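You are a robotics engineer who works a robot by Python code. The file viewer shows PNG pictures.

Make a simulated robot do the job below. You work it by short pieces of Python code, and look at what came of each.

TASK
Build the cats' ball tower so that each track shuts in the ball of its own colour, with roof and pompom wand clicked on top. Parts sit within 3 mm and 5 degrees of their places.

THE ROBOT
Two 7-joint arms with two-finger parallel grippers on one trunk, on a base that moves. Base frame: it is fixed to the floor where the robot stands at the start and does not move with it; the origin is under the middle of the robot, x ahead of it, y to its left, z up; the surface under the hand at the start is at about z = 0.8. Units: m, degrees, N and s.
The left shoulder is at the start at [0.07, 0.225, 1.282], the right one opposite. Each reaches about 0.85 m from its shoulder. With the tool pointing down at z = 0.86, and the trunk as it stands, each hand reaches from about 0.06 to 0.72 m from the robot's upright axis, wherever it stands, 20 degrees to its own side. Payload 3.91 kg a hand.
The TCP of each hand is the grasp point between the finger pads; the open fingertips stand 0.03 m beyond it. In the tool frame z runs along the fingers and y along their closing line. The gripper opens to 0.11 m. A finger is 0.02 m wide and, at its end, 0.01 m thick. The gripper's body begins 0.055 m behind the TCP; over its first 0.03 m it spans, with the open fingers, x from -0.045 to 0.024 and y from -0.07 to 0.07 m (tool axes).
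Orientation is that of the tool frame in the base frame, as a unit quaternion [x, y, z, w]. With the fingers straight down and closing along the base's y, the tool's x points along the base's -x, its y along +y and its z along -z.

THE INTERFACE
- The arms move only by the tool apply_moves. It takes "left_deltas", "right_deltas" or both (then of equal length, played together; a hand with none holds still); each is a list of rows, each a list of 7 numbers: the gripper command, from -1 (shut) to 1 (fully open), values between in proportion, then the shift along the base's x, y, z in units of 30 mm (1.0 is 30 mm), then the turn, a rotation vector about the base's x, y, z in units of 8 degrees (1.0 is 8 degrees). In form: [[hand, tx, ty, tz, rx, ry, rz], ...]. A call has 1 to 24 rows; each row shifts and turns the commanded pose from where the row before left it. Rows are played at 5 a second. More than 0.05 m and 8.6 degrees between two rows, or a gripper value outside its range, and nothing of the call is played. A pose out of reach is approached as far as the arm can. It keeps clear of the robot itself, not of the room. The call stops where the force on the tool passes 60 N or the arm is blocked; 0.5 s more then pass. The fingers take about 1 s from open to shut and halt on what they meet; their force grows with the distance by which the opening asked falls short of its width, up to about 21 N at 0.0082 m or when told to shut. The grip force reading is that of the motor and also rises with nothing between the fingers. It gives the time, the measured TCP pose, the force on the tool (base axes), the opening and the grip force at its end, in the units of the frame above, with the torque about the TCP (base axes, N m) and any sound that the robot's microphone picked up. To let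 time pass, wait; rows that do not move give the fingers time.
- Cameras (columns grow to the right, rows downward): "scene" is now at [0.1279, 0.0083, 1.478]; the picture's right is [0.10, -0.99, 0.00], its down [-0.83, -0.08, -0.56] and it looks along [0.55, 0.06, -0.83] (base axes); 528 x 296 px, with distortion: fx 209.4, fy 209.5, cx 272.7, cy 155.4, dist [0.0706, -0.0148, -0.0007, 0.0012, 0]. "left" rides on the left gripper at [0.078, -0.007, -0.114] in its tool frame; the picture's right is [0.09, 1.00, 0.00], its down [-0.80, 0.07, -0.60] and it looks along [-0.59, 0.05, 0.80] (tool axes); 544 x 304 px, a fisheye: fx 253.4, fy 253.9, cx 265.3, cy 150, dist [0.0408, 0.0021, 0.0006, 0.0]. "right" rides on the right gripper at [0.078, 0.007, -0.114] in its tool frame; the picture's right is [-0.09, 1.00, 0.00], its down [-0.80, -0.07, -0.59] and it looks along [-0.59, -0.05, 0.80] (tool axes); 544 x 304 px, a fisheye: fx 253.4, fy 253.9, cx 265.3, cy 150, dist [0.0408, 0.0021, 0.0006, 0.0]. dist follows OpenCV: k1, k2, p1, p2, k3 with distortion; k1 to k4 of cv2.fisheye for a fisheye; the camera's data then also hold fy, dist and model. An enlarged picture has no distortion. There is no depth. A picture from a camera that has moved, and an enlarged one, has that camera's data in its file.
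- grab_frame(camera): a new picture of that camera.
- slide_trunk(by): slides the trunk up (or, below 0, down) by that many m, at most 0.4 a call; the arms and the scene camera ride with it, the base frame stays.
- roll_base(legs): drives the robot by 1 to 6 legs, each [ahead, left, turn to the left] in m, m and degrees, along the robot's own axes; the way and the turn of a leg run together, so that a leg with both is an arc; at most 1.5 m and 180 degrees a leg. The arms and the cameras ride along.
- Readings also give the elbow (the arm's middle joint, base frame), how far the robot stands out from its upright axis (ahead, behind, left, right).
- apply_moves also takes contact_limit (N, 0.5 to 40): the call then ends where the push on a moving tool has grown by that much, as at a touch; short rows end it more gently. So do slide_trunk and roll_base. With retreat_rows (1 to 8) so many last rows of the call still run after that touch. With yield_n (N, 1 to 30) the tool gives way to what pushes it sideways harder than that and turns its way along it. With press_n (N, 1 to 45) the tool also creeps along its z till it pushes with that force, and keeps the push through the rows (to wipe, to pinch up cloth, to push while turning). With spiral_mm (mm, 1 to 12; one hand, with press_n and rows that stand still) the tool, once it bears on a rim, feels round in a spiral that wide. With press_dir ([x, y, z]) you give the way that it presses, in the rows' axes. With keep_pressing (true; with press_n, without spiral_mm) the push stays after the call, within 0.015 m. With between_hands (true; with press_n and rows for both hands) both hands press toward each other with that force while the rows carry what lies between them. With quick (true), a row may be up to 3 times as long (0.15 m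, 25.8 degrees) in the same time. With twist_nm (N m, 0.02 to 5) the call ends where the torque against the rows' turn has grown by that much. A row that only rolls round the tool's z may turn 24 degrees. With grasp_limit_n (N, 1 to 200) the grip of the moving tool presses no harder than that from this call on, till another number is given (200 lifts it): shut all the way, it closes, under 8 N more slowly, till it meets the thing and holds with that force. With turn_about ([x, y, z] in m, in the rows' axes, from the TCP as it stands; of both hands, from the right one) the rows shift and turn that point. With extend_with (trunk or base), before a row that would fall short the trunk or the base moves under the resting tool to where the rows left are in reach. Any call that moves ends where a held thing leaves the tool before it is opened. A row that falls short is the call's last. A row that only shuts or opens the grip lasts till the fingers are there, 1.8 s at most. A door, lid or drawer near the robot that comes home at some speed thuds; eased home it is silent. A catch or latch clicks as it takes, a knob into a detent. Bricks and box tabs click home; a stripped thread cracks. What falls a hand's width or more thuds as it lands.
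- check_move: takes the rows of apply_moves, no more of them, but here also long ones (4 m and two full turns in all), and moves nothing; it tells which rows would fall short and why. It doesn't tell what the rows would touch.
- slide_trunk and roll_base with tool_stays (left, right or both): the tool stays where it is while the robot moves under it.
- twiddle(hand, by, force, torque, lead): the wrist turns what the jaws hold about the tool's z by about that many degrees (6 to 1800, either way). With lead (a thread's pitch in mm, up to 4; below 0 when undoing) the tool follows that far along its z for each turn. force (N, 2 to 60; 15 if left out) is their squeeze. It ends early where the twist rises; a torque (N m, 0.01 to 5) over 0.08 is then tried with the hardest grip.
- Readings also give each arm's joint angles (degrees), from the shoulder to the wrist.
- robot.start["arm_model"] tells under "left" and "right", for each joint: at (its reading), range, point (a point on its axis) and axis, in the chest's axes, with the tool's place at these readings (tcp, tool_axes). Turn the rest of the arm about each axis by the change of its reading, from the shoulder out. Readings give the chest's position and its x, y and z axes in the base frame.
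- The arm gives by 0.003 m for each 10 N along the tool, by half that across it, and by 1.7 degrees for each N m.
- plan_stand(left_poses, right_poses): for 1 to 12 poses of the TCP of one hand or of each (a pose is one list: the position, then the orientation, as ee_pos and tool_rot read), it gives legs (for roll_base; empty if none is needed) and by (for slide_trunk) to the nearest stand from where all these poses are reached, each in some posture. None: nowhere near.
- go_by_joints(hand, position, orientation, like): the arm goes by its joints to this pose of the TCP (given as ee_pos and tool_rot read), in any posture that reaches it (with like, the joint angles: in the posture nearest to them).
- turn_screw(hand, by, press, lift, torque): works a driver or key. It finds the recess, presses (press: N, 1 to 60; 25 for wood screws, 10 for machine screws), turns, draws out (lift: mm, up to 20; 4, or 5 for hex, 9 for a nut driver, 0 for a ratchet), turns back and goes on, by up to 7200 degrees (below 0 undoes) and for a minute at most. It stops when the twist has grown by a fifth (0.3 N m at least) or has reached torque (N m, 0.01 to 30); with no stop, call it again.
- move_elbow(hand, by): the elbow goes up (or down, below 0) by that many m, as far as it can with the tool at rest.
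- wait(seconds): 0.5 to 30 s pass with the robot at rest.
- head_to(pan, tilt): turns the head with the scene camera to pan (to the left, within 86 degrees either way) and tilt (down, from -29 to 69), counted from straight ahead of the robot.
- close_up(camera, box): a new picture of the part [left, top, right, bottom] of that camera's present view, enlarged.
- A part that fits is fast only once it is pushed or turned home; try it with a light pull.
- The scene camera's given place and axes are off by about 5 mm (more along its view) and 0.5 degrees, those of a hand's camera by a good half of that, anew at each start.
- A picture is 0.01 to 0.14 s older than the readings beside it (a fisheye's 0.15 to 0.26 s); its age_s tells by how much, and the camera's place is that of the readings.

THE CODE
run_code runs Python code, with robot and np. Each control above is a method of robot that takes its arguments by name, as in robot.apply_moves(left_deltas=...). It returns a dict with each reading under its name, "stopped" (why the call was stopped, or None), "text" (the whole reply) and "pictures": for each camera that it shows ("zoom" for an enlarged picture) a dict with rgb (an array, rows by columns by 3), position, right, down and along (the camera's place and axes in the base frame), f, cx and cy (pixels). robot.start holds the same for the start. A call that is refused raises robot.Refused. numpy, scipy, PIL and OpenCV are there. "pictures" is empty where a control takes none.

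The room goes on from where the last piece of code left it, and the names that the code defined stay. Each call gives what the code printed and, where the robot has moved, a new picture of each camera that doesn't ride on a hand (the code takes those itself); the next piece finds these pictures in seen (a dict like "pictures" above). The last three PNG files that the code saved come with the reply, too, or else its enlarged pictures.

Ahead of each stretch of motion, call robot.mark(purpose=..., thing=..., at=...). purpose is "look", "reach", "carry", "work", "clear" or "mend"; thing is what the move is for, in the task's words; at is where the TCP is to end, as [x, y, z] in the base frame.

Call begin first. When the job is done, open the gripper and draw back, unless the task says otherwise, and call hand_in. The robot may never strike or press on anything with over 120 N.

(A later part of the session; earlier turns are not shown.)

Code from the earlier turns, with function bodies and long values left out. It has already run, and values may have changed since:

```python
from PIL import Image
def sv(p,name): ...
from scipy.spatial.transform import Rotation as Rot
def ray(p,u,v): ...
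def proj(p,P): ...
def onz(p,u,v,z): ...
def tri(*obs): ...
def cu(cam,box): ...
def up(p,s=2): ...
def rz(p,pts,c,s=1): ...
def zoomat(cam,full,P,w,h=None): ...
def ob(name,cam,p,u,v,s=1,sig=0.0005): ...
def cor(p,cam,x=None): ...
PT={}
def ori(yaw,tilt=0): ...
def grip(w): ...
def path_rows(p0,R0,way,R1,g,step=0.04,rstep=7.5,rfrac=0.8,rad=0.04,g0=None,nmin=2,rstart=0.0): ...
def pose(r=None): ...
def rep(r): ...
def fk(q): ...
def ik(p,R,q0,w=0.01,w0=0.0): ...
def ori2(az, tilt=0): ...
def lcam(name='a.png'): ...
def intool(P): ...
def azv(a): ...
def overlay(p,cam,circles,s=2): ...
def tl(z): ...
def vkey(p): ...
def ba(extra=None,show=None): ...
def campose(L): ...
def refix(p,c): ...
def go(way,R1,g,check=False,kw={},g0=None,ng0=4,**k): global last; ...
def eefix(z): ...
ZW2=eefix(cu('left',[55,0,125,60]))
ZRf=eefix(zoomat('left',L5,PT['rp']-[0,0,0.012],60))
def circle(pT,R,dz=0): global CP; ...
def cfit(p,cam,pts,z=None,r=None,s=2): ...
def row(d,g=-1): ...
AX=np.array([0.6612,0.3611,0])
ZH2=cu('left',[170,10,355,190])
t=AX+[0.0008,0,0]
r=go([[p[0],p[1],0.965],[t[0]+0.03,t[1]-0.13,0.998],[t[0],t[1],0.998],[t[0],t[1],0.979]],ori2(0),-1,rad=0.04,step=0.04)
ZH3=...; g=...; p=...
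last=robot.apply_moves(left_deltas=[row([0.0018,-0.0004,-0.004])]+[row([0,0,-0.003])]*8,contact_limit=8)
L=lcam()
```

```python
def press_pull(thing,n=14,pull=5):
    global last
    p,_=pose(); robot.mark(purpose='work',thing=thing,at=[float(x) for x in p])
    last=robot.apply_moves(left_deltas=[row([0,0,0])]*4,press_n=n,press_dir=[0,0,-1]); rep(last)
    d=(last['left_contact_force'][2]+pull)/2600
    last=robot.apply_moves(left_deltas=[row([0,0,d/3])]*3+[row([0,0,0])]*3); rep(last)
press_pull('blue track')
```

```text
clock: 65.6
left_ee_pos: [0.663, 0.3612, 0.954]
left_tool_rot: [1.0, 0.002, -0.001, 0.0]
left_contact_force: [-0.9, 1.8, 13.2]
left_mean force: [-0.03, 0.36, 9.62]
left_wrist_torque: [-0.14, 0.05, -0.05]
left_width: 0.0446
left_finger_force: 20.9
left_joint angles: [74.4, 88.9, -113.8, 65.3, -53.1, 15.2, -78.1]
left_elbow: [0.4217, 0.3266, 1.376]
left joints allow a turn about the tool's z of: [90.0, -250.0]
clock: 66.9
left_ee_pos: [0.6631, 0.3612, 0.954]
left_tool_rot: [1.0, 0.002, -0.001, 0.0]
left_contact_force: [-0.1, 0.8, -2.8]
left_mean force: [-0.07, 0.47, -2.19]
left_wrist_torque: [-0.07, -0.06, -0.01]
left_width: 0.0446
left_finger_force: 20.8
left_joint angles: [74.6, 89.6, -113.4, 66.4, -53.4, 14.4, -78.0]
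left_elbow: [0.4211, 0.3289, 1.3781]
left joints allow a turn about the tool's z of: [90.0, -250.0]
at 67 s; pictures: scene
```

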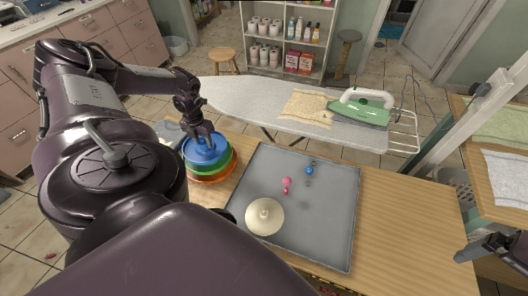

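```python
last=robot.apply_moves(left_deltas=[row([0,0,0.0015])]+[row([0,0,0])]*3); rep(last)
if last['left_mean force'][2]<-3.5 and last['left_ee_pos'][2]<0.9555:
    p,_=pose()
    robot.mark(purpose='clear',thing='blue track',at=[float(p[0]),float(p[1]),1.02])
    last=robot.apply_moves(left_deltas=[row([0,0,0],grip(0.062))]); rep(last)
    b=PT['bb']; p,_=pose()
    robot.mark(purpose='reach',thing='blue ball',at=[float(b[0]),float(b[1]),0.845])
    r=go([[p[0],p[1],1.025],[b[0],b[1],0.96],[b[0],b[1],0.845]],ori2(-15),grip(0.062),rad=0.035,step=0.045)
    L=lcam(); print(intool(b), proj(cor(eefix(L),'left'),b)*2)
```

```text
clock: 67.8
left_ee_pos: [0.6627, 0.3617, 0.9549]
left_tool_rot: [1.0, 0.001, -0.002, -0.001]
left_contact_force: [-0.5, -0.3, -7.1]
left_mean force: [-0.21, -0.49, -6.87]
left_wrist_torque: [-0.08, 0.01, -0.02]
left_width: 0.0446
left_finger_force: 20.9
left_joint angles: [74.7, 89.6, -113.3, 66.3, -53.8, 14.3, -78.2]
left_elbow: [0.4211, 0.3289, 1.3781]
left joints allow a turn about the tool's z of: [90.0, -250.0]
clock: 69.7
left_ee_pos: [0.6626, 0.3618, 0.9549]
left_tool_rot: [1.0, 0.001, -0.002, 0.0]
left_contact_force: [0.4, -0.4, 0.5]
left_mean force: [0.04, 0.44, -0.45]
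left_wrist_torque: [0.0, -0.01, 0.02]
left_width: 0.0621
left_finger_force: 0.0
left_joint angles: [74.4, 89.3, -113.3, 65.8, -53.6, 14.7, -78.2]
left_elbow: [0.4193, 0.3258, 1.3765]
left joints allow a turn about the tool's z of: [90.0, -250.0]
clock: 74.0
left_ee_pos: [0.7429, -0.0744, 0.8471]
left_tool_rot: [0.992, -0.129, 0.003, -0.003]
left_contact_force: [0.7, -0.3, -0.8]
left_wrist_torque: [0.03, 0.0, 0.0]
left_width: 0.0621
left_finger_force: 0.0
left_joint angles: [65.2, 24.2, -107.7, 30.7, -55.4, 9.9, -61.3]
left_elbow: [0.5228, 0.0429, 1.2671]
left joints allow a turn about the tool's z of: [140.0, -360.0]
[-0.0009  0.001   0.0213] [[528.336 247.967]]
at 74 s; pictures: scene, a.png
```

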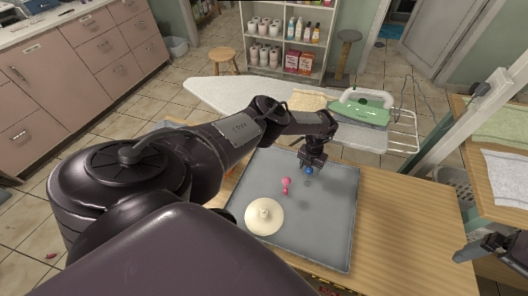

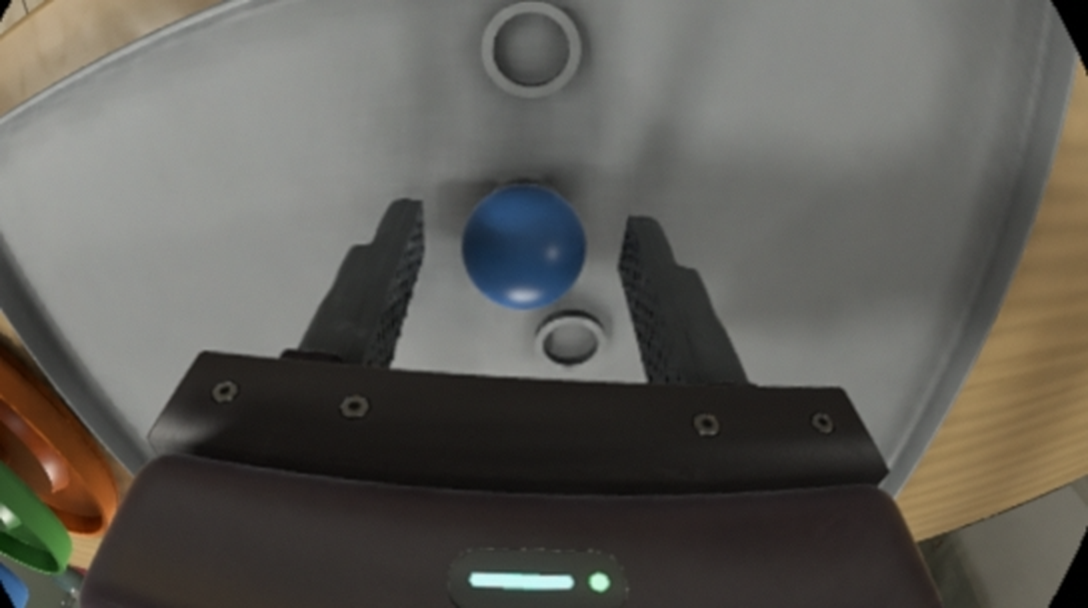

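```python
AX=np.array([0.6617,0.3611,0])
last=robot.apply_moves(left_deltas=[row([0,0,0])],grasp_limit_n=10); rep(last)
if 0.034<last['left_width']<0.04:
    p,_=pose(); t=AX+0.061*azv(-15)
    robot.mark(purpose='carry',thing='blue ball',at=[float(t[0]),float(t[1]),0.95])
    r=go([[p[0],p[1],0.93],[t[0],t[1]-0.14,1.01],[t[0],t[1],1.01],[t[0],t[1],0.950]],ori2(-15),-1,rad=0.035,step=0.04); print(t)
L=lcam()
```

```text
clock: 76.5
left_ee_pos: [0.7422, -0.0744, 0.8478]
left_tool_rot: [0.992, -0.13, 0.002, -0.001]
left_contact_force: [-1.1, -1.4, 0.8]
left_mean force: [-0.13, -0.01, 0.24]
left_wrist_torque: [-0.04, 0.0, 0.0]
left_width: 0.0368
left_finger_force: 10.2
left_joint angles: [65.2, 24.5, -107.6, 30.8, -55.4, 10.2, -61.5]
left_elbow: [0.5218, 0.0443, 1.2716]
left joints allow a turn about the tool's z of: [140.0, -360.0]
clock: 80.8
left_ee_pos: [0.7208, 0.3447, 0.9485]
left_tool_rot: [0.991, -0.131, 0.0, -0.002]
left_contact_force: [0.5, -1.3, 0.9]
left_wrist_torque: [0.01, 0.01, 0.0]
left_width: 0.0368
left_finger_force: 10.7
left_joint angles: [70.2, 76.2, -110.2, 49.0, -55.2, 20.6, -94.5]
left_elbow: [0.4697, 0.2842, 1.3556]
left joints allow a turn about the tool's z of: [90.0, -290.0]
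[0.7206 0.3453 0.    ]
at 81 s; pictures: scene, a.png
```

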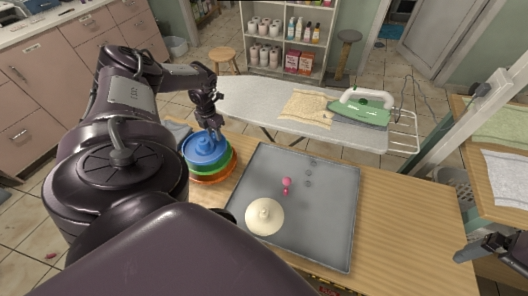

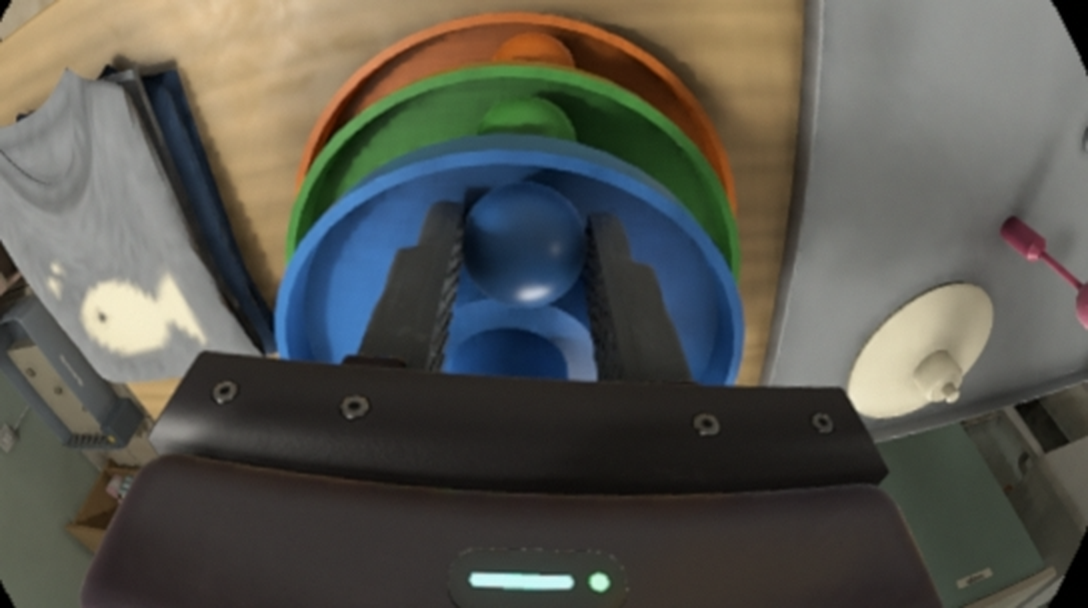

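```python
p,_=pose()
robot.mark(purpose='clear',thing='blue ball',at=[float(p[0]),float(p[1]),1.02])
last=robot.apply_moves(left_deltas=[row([0,0,0],grip(0.047))]); rep(last)
L=lcam('a.png')
q=cor(ZRf,'left'); c=onz(q,769-544,321,PT['rp'][2])[:2]; print(c)
print('hubtop',rz(q,[(166,235),(236,191),(386,305),(326,349)],c)); print('hubbot',rz(q,[(316,93),(484,220),(416,122)],c))
print('pegtop',rz(q,[(191,312),(215,298),(260,330),(238,344)],c))
q=cor(ZW2,'left'); c=PT['pom'][:2]
print('sleevetop',rz(q,[(179,268),(208,234),(310,325),(278,367)],c)); print('sleevebot',rz(q,[(422,305),(355,228),(400,253)],c))
g=PT['rp']; p,_=pose()
go([[p[0],p[1],1.02],[0.64,0.22,1.01],[g[0],g[1]+0.01,0.93],[g[0],g[1],0.90],[g[0],g[1],0.853]],ori2(10),grip(0.066),g0=grip(0.047),ng0=3,rad=0.035,step=0.04,check=True)
```

```text
clock: 81.6
left_ee_pos: [0.7206, 0.3446, 0.9472]
left_tool_rot: [0.991, -0.131, -0.001, -0.001]
left_contact_force: [0.4, -0.1, 0.1]
left_mean force: [0.14, 0.55, 0.63]
left_wrist_torque: [0.0, -0.01, 0.05]
left_width: 0.0469
left_finger_force: 0.0
left_joint angles: [70.2, 76.1, -110.2, 48.9, -55.2, 20.6, -94.5]
left_elbow: [0.4673, 0.2864, 1.3556]
left joints allow a turn about the tool's z of: [90.0, -290.0]
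[0.4948 0.0483]
hubtop (array([0.0161, 0.8441]), array([-0.0003, -0.0001,  0.0002,  0.0002]))
hubbot (array([0.0187, 0.8191]), array([-0.0001,  0.0001,  0.    ]))
pegtop (array([0.0047, 0.8563]), array([-0.    , -0.0001,  0.0001, -0.    ]))
sleevetop (array([0.0099, 0.838 ]), array([-0.    , -0.0002,  0.    ,  0.0002]))
sleevebot (array([0.0095, 0.8049]), array([-0.0002,  0.    ,  0.0002]))
CHECK 15 every row is in reach
at 82 s; pictures: scene, a.png
```

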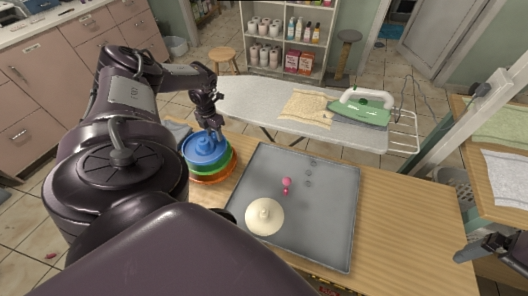

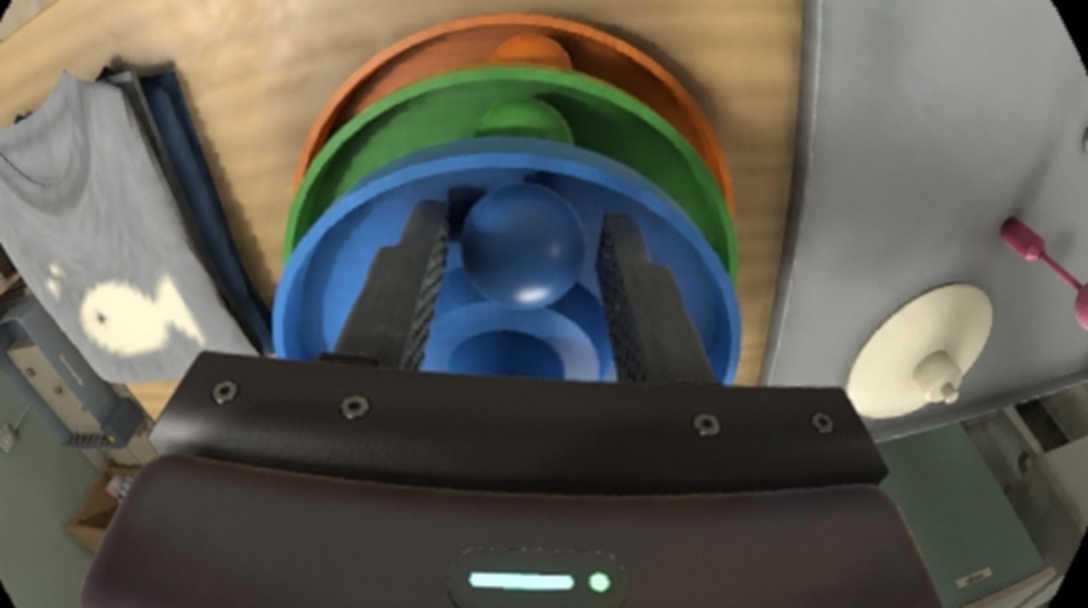

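```python
g=PT['rp']+[-0.0003,0.0008,0]; p,_=pose()
robot.mark(purpose='reach',thing='roof',at=[float(g[0]),float(g[1]),0.852])
go([[p[0],p[1],1.025],[0.64,0.22,1.015],[g[0],g[1],0.93],[g[0],g[1],0.8515]],ori2(0),grip(0.066),g0=grip(0.047),ng0=3,rad=0.035,step=0.04)
L=lcam(); print(intool(g), proj(cor(eefix(L),'left'),g)*2)
```

```text
clock: 85.2
left_ee_pos: [0.4945, 0.0473, 0.854]
left_tool_rot: [1.0, -0.003, 0.0, -0.002]
left_contact_force: [-0.1, 0.3, 0.4]
left_wrist_torque: [-0.01, -0.03, 0.02]
left_width: 0.0657
left_finger_force: 0.1
left_joint angles: [63.9, 66.8, -118.9, 106.0, -39.7, -22.8, -28.7]
left_elbow: [0.4869, 0.2518, 1.3254]
left joints allow a turn about the tool's z of: [150.0, -210.0]
[ 0.0012  0.0003 -0.0023] [[524.3042 285.757 ]]
at 85 s; pictures: scene, a.png
```

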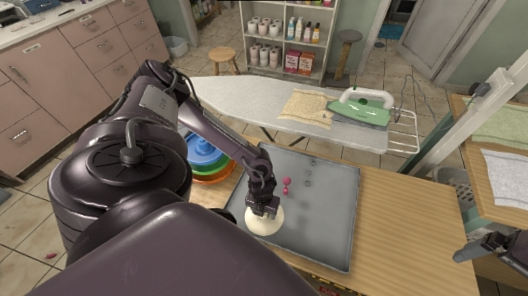

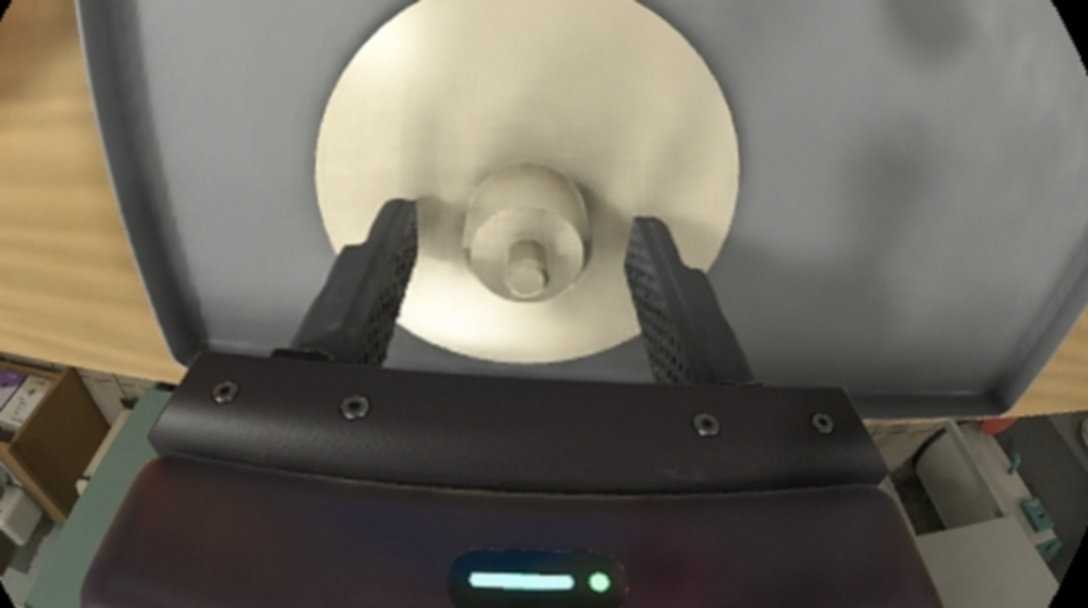

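```python
last=robot.apply_moves(left_deltas=[row([0.002,-0.0005,-0.001],grip(0.05)),row([0,0,0])],grasp_limit_n=200); rep(last)
ZH4=cu('left',[170,10,355,190]); Pg4=pose(); sv({'rgb':up(ZH4)},'a.png')
p,_=pose(); t=AX
go([[p[0],p[1],0.92],[0.60,0.18,1.04],[t[0],t[1],1.045],[t[0],t[1],1.027]],ori2(0),-1,rad=0.04,step=0.035,check=True)
```

```text
clock: 86.4
left_ee_pos: [0.4978, 0.0461, 0.8523]
left_tool_rot: [1.0, -0.003, 0.0, -0.002]
left_contact_force: [0.0, -0.6, 0.5]
left_wrist_torque: [-0.01, -0.01, -0.02]
left_width: 0.0368
left_finger_force: 20.9
left_joint angles: [63.9, 66.5, -118.7, 105.6, -40.0, -22.5, -28.7]
left_elbow: [0.4859, 0.252, 1.3231]
left joints allow a turn about the tool's z of: [150.0, -210.0]
CHECK 16 every row is in reach
at 86 s; pictures: scene, a.png
```

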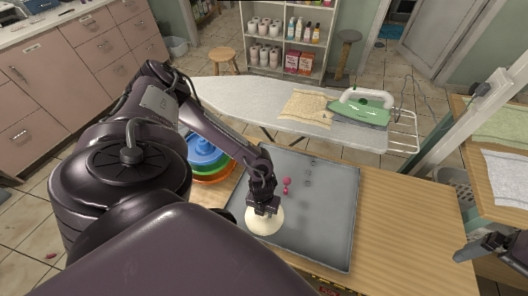

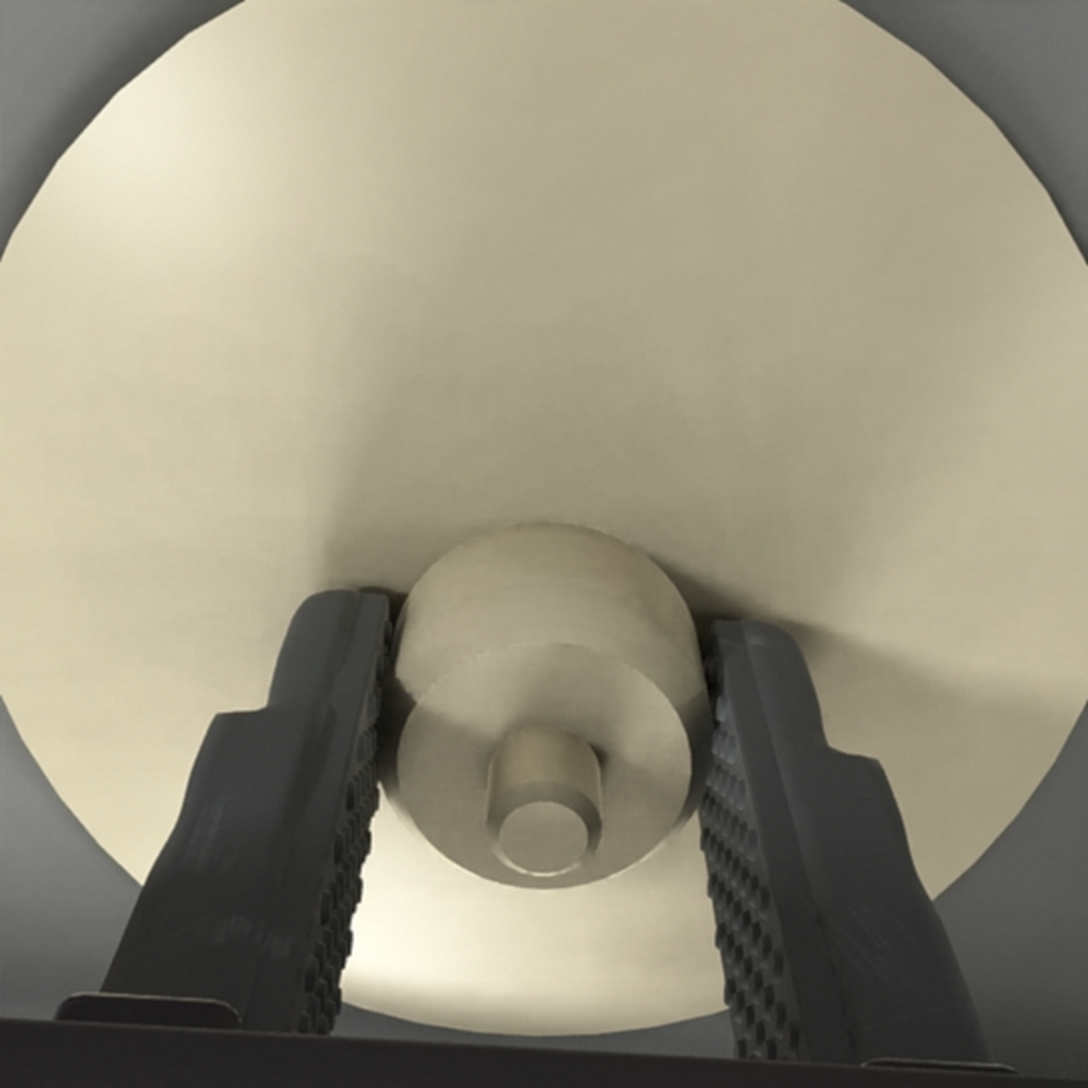

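```python
off=onz(cor(tl(ZH4),'left'),272,419.5,-0.004); print(off, onz(cor(tl(ZH3),'left'),272,438.5,-0.0105))
t=AX-[off[0],0,0]
robot.mark(purpose='carry',thing='roof',at=[float(t[0]),float(t[1]),1.002])
r=go([[p[0],p[1],0.93],[0.595,0.185,1.04],[t[0],t[1],1.047],[t[0],t[1],1.027]],ori2(0),-1,rad=0.04,step=0.035); print(t)
if r:
    L9=lcam(); ZH5=cu('left',[170,10,355,190])
    Image.fromarray(np.hstack([ZH4['rgb'],ZH5['rgb']])).save('b.png')
    S=robot.grab_frame(camera='scene')['pictures']['scene']; ZS10=zoomat('scene',S,AX+[0,0,0.94],90)
    p,_=pose(); g=np.r_[AX[:2],p[2]+0.004]
    Image.fromarray(overlay(ZS10,'scene',[(AX,0.1035,0.916-0.0388),(AX,0.089,0.965-0.0388),(g,0.074,g[2]-0.046),(g,0.0047,g[2]),(g,0.016,g[2]-0.012)],s=3)).save('c.png')
```

```text
[-0.0009  0.0003 -0.004 ] [-0.0009  0.0003 -0.0105]
clock: 90.0
left_ee_pos: [0.6624, 0.3622, 1.029]
left_tool_rot: [1.0, 0.002, 0.0, 0.001]
left_contact_force: [1.4, -1.2, -0.4]
left_wrist_torque: [0.01, 0.0, -0.05]
left_width: 0.0368
left_finger_force: 21.0
left_joint angles: [81.4, 97.0, -102.7, 71.5, -69.8, 7.6, -83.9]
left_elbow: [0.3866, 0.3463, 1.3891]
left joints allow a turn about the tool's z of: [90.0, -260.0]
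[0.6626 0.3611 0.    ]
at 90 s; pictures: scene, a.png, b.png, c.png
```

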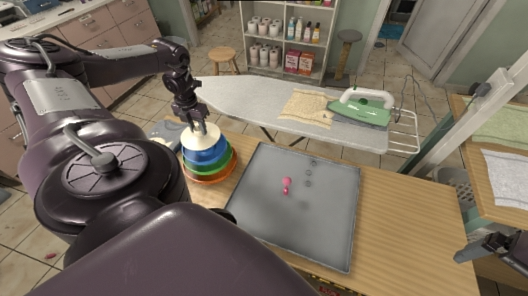

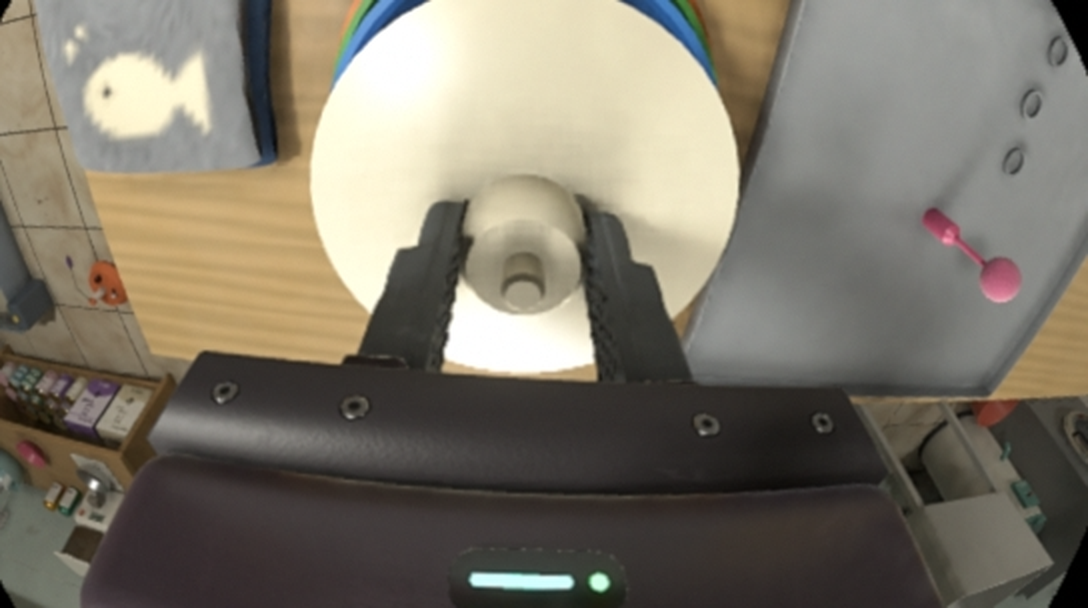

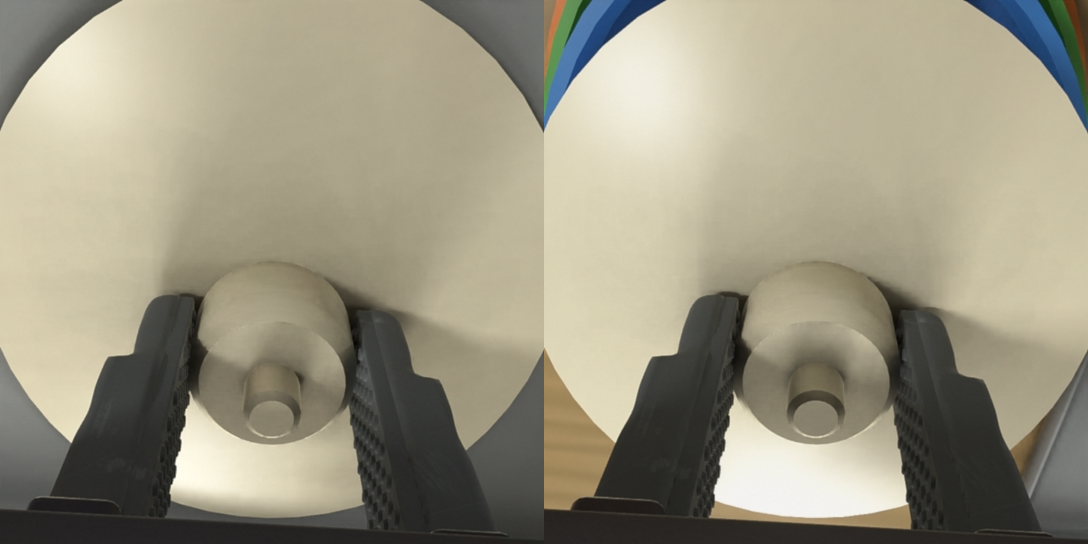

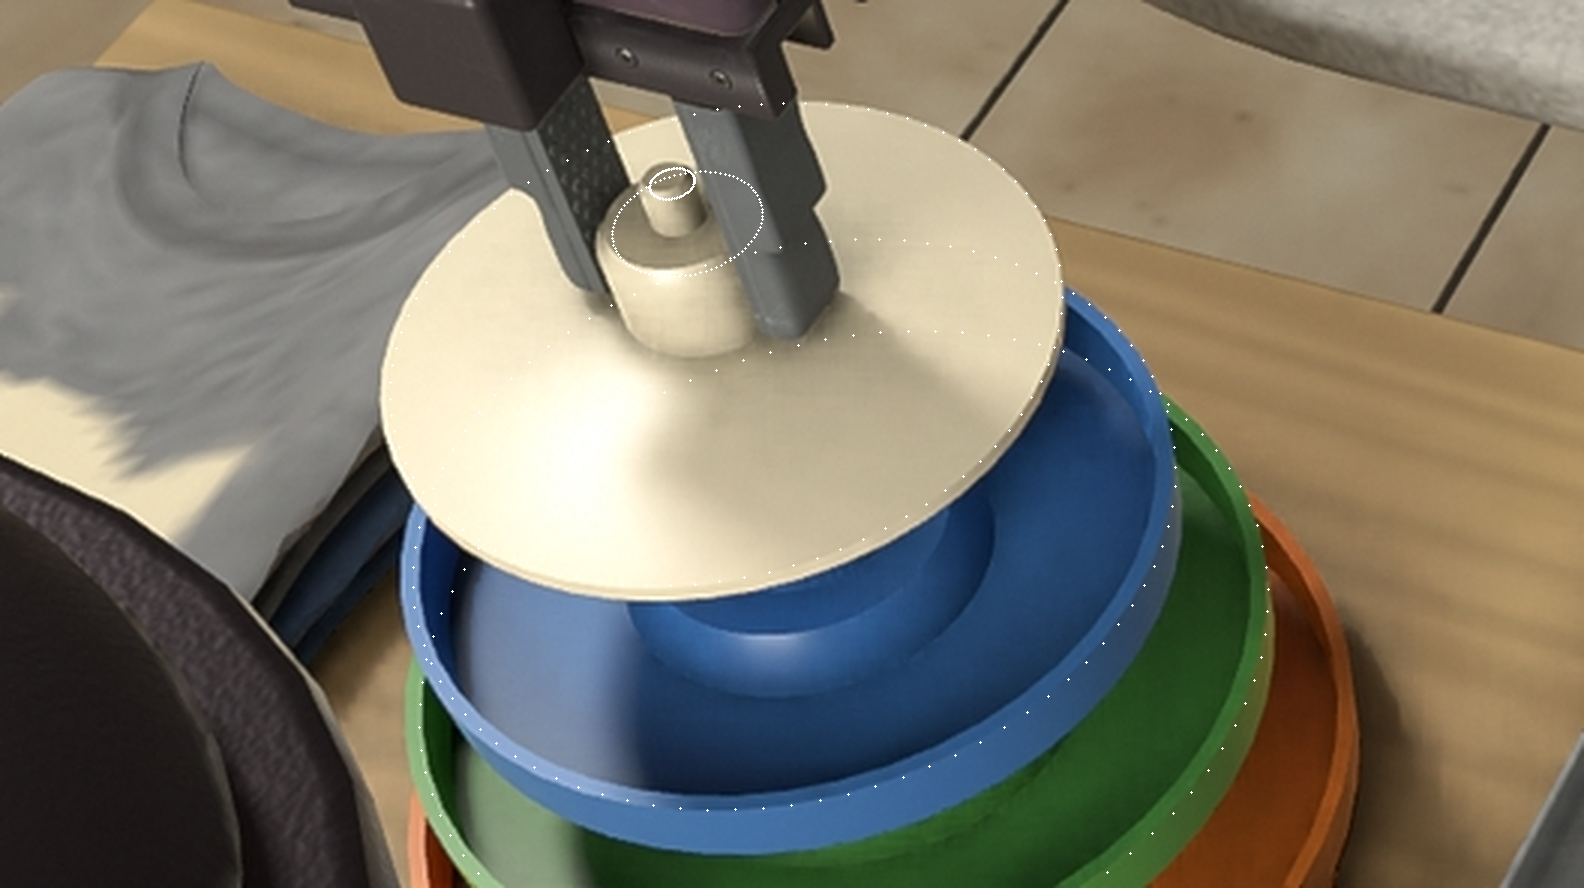

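```python
robot.mark(purpose='carry',thing='roof',at=[0.6626,0.3613,1.002])
last=robot.apply_moves(left_deltas=[row([0,-0.0006,-0.005])]+[row([0,0,-0.003])]*9,contact_limit=8); rep(last)
L=lcam()
```

```text
clock: 92.6
left_ee_pos: [0.663, 0.3621, 1.0021]
left_tool_rot: [1.0, 0.002, 0.0, -0.001]
left_contact_force: [-1.6, 2.7, 1.8]
left_wrist_torque: [-0.01, -0.03, 0.0]
left_width: 0.0368
left_finger_force: 20.9
left_joint angles: [78.1, 94.7, -106.0, 70.2, -63.6, 9.8, -81.8]
left_elbow: [0.3964, 0.3414, 1.3863]
left joints allow a turn about the tool's z of: [90.0, -250.0]
heard: snap
stopped in row 10 (left hand): the force on the tool changed by as much as was asked; the commanded pose now lies on the row's line, as far along as the tool got
at 93 s; pictures: scene, a.png
```

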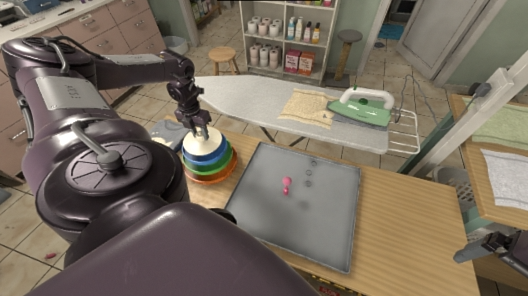

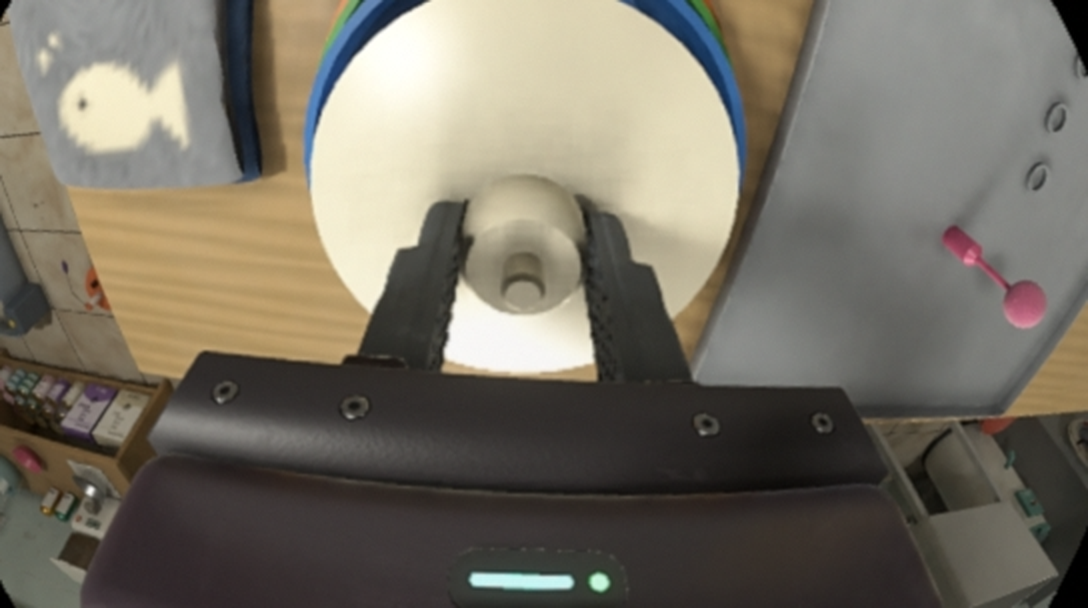

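```python
press_pull('roof',pull=6.5)
q0=np.array(last['left_joint angles'])
for tilt in (40,45):
  for az in (-30,-15,0):
    R=ori2(az,tilt); P=np.array([0.614,-0.0054,0.826])-R.apply([0,0,0.015])
    q,e=ik(P,R,np.array([50,60,-100,100,0,-50,-60.])); print('pick',tilt,az,np.round(q),round(e,4),fk(q)[2][3])
  for az in (0,15,30):
    R=ori2(az,tilt); P=np.array([0.662,0.3615,1.03])-R.apply([0,0,0.015])
    for qq in ([50,110,-100,100,0,-20,-60.],[30,60,-60,110,0,-30,-60.]):
        q,e=ik(P,R,np.array(qq),w0=0.003); print('place',tilt,az,np.round(q),round(e,4),fk(q)[2][3])
```

```text
clock: 93.5
left_ee_pos: [0.6629, 0.3621, 1.0021]
left_tool_rot: [1.0, 0.002, 0.001, -0.002]
left_contact_force: [-0.8, 4.6, 13.3]
left_mean force: [0.08, 3.99, 9.76]
left_wrist_torque: [0.2, 0.07, -0.08]
left_width: 0.0368
left_finger_force: 21.4
left_joint angles: [77.8, 94.3, -106.2, 69.5, -63.2, 10.3, -81.9]
left_elbow: [0.401, 0.3413, 1.3912]
left joints allow a turn about the tool's z of: [90.0, -250.0]
clock: 94.8
left_ee_pos: [0.6613, 0.3616, 1.0004]
left_tool_rot: [1.0, 0.002, 0.001, 0.002]
left_contact_force: [0.2, 0.0, -6.6]
left_mean force: [0.83, 0.17, -6.38]
left_wrist_torque: [0.08, -0.1, -0.07]
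left_width: 0.0368
left_finger_force: 20.9
left_joint angles: [77.8, 95.5, -105.6, 71.0, -63.4, 9.8, -82.0]
left_elbow: [0.393, 0.343, 1.3894]
left joints allow a turn about the tool's z of: [90.0, -250.0]
pick 40 -30 [ 10.  80. -62. 116.   3. -34. -96.] 0.0 [0.417  0.3224 1.2164]
pick 40 -15 [ 11.  75. -62. 117.   3. -49. -87.] 0.0 [0.4187 0.3136 1.1931]
pick 40 0 [ 16.  70. -64. 116.  -4. -63. -72.] 0.0001 [0.4257 0.2978 1.1695]
place 40 0 [ 46. 133. -88. 111. -12.   2. -69.] 0.0 [0.2511 0.3507 1.4128]
place 40 0 [ 42. 133. -87. 111.  -9.   3. -67.] 0.0 [0.2601 0.3448 1.4241]
place 40 15 [ 54. 131. -86. 115. -25. -12. -57.] 0.0 [0.2459 0.3604 1.3904]
place 40 15 [ 50. 131. -84. 115. -23. -11. -55.] 0.0 [0.2518 0.3562 1.4008]
place 40 30 [ 54. 126. -80. 116. -39. -23. -39.] 0.0 [0.2671 0.364  1.3795]
place 40 30 [ 50. 127. -79. 116. -37. -22. -37.] 0.0 [0.2718 0.36   1.3896]
pick 45 -30 [   8.   79.  -65.  115.   15.  -33. -102.] 0.0 [0.4145 0.3226 1.2113]
pick 45 -15 [ 10.  74. -67. 116.  19. -49. -98.] 0.0 [0.416  0.3122 1.1848]
pick 45 0 [ 15.  68. -71. 115.  24. -64. -93.] 0.0 [0.4221 0.2938 1.1572]
place 45 0 [ 32. 133. -89. 113.   7.  -0. -64.] 0.0 [0.2795 0.3318 1.444 ]
place 45 0 [ 28. 134. -88. 113.  10.  -1. -62.] 0.0 [0.2912 0.3245 1.4524]
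place 45 15 [ 45. 132. -87. 117. -12. -15. -56.] 0.0 [0.2554 0.35   1.4143]
place 45 15 [ 41. 132. -86. 118. -10. -15. -54.] 0.0 [0.2633 0.3448 1.424 ]
place 45 30 [ 52. 128. -83. 119. -31. -28. -40.] 0.0 [0.2649 0.3615 1.3868]
place 45 30 [ 43. 128. -79. 119. -27. -27. -37.] 0.0002 [0.2777 0.3518 1.408 ]
at 95 s; pictures: scene
```

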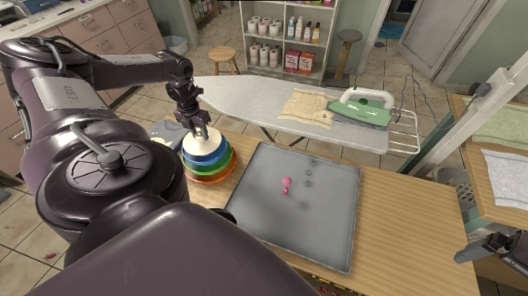

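```python
W=PT['pom'].copy(); G=np.array([W[0],W[1],0.826]); Rw=ori2(-15,45); zt=Rw.apply([0,0,1]); print(zt)
p,R=pose()
way=[[p[0],p[1],1.065],[0.60,0.24,1.06],G-0.15*zt,G-0.065*zt]
def clear(rows,p,R,C,r):
    out=[]
    for row_ in rows:
        m=1
        for k in range(5):
            p=p+np.array(row_[1:4])*0.03/5; R=Rot.from_rotvec(np.array(row_[4:])*8/5,degrees=True)*R
            c=R.inv().apply(C-p)
            for lo,hi in [([-.014,-.05,-.055],[.014,-.028,.03]),([-.014,.028,-.055],[.014,.05,.03]),([-.045,-.07,-.2],[.03,.07,-.055]),([.03,-.035,-.16],[.11,.02,-.095])]:
                m=min(m,np.linalg.norm(c-np.clip(c,lo,hi))-r)
        out.append(round(m,3))
    return out
rows=path_rows(p,R,way,Rw,grip(0.058),rad=0.035,step=0.04,rstart=0.12)
print(clear(rows,p,R,W,0.018)); print(clear(rows,p,R,np.array([0.6617,0.3614,0.99]),0.019))
print(robot.check_move(left_deltas=rows)['text'])
```

```text
[ 0.683  -0.183  -0.7071]
[np.float64(0.308), np.float64(0.312), np.float64(0.299), np.float64(0.267), np.float64(0.236), np.float64(0.204), np.float64(0.17), np.float64(0.137), np.float64(0.106), np.float64(0.08), np.float64(0.064), np.float64(0.06), np.float64(0.048), np.float64(0.033), np.float64(0.032), np.float64(0.032)]
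[np.float64(0.009), np.float64(0.009), np.float64(0.017), np.float64(0.025), np.float64(0.031), np.float64(0.056), np.float64(0.085), np.float64(0.114), np.float64(0.146), np.float64(0.179), np.float64(0.206), np.float64(0.237), np.float64(0.266), np.float64(0.282), np.float64(0.282), np.float64(0.282)]
every row is in reach
at 95 s; pictures: scene
```

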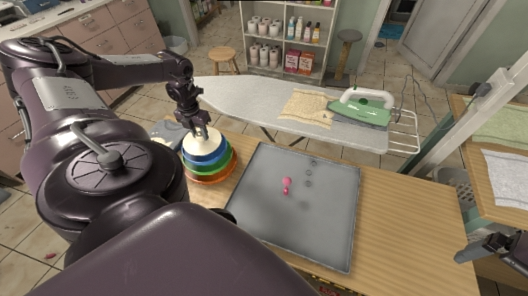

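```python
robot.mark(purpose='clear',thing='roof',at=[float(p[0]),float(p[1]),1.065])
last=robot.apply_moves(left_deltas=[row([0,0,0],grip(0.058))]); rep(last)
robot.mark(purpose='reach',thing='pompom wand',at=[float(x) for x in G-0.018*zt])
r=go(way,Rw,grip(0.058),rad=0.035,step=0.04,rstart=0.12)
L10=lcam(); ZW3=eefix(zoomat('left',L10,G,70)); print(intool(G))
Image.fromarray(overlay(ZW3,'left',[(W,0.01,0.838),(W,0.01,0.804)])).save('b.png')
```

```text
clock: 96.2
left_ee_pos: [0.6613, 0.3611, 1.0008]
left_tool_rot: [1.0, 0.002, 0.001, 0.0]
left_contact_force: [0.4, 0.7, 0.0]
left_mean force: [0.37, -0.47, -1.62]
left_wrist_torque: [0.02, -0.02, 0.01]
left_width: 0.0576
left_finger_force: 0.1
left_joint angles: [77.8, 95.1, -105.6, 70.6, -63.6, 9.9, -82.0]
left_elbow: [0.3942, 0.3427, 1.3879]
left joints allow a turn about the tool's z of: [90.0, -250.0]
clock: 99.9
left_ee_pos: [0.5699, 0.0063, 0.873]
left_tool_rot: [0.915, -0.121, 0.382, 0.051]
left_contact_force: [-0.8, 0.5, -0.6]
left_wrist_torque: [0.01, -0.04, -0.02]
left_width: 0.0576
left_finger_force: 0.0
left_joint angles: [43.2, 64.3, -118.8, 105.0, 38.1, -48.9, -91.2]
left_elbow: [0.4643, 0.2591, 1.2781]
left joints allow a turn about the tool's z of: [90.0, -350.0]
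[-0.0012 -0.0003  0.0656]
at 100 s; pictures: scene, a.png, b.png
```

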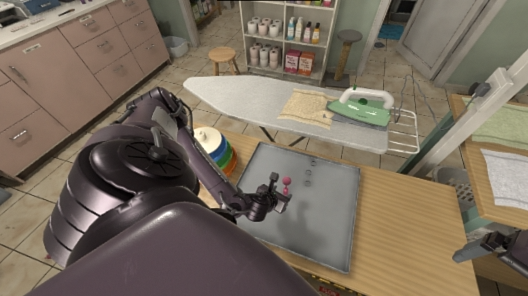

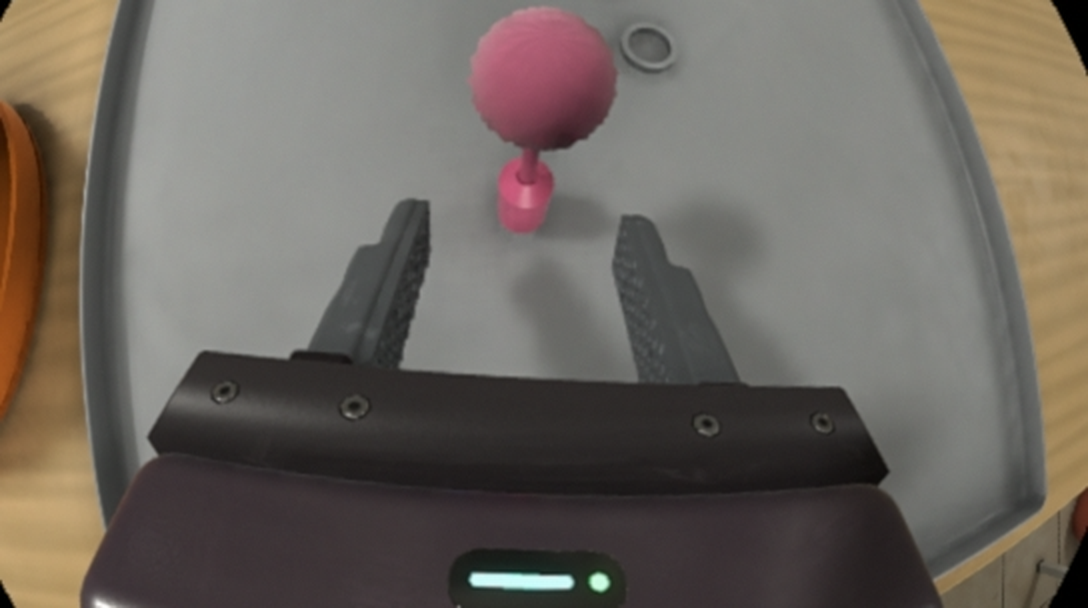

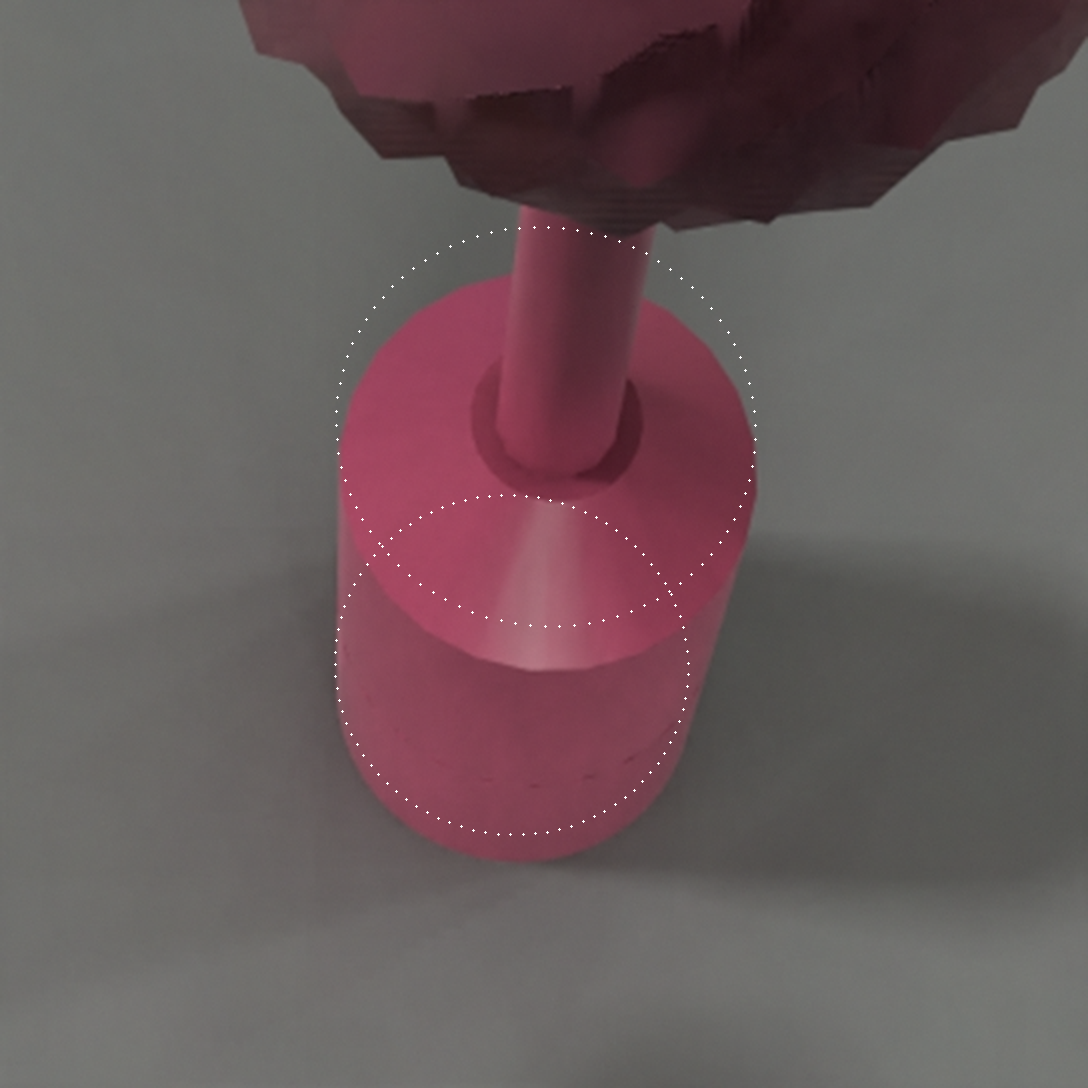

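```python
G=np.array([W[0],W[1],0.8245])-0.0016*azv(-15)
robot.mark(purpose='reach',thing='pompom wand',at=[float(x) for x in G-0.017*zt])
r=go([G-0.017*zt],Rw,grip(0.04),step=0.02)
L11=lcam(); print(intool(G))
R4=robot.grab_frame(camera='right')['pictures']['right']; ZRW0=zoomat('right',R4,G+[0,0,0.02],50); sv(ZRW0,'b.png')
ZH6=cu('left',[205,60,325,180]); sv({'rgb':up(ZH6)},'c.png')
```

```text
clock: 101.1
left_ee_pos: [0.6012, -0.0013, 0.838]
left_tool_rot: [0.917, -0.121, 0.376, 0.051]
left_contact_force: [1.0, 0.3, 0.5]
left_wrist_torque: [-0.02, 0.01, -0.01]
left_width: 0.0396
left_finger_force: 0.1
left_joint angles: [42.1, 59.3, -115.0, 94.6, 29.3, -45.4, -83.2]
left_elbow: [0.4704, 0.2415, 1.26]
left joints allow a turn about the tool's z of: [110.0, -350.0]
[-0.0009  0.0005  0.018 ]
at 101 s; pictures: scene, a.png, b.png, c.png
```

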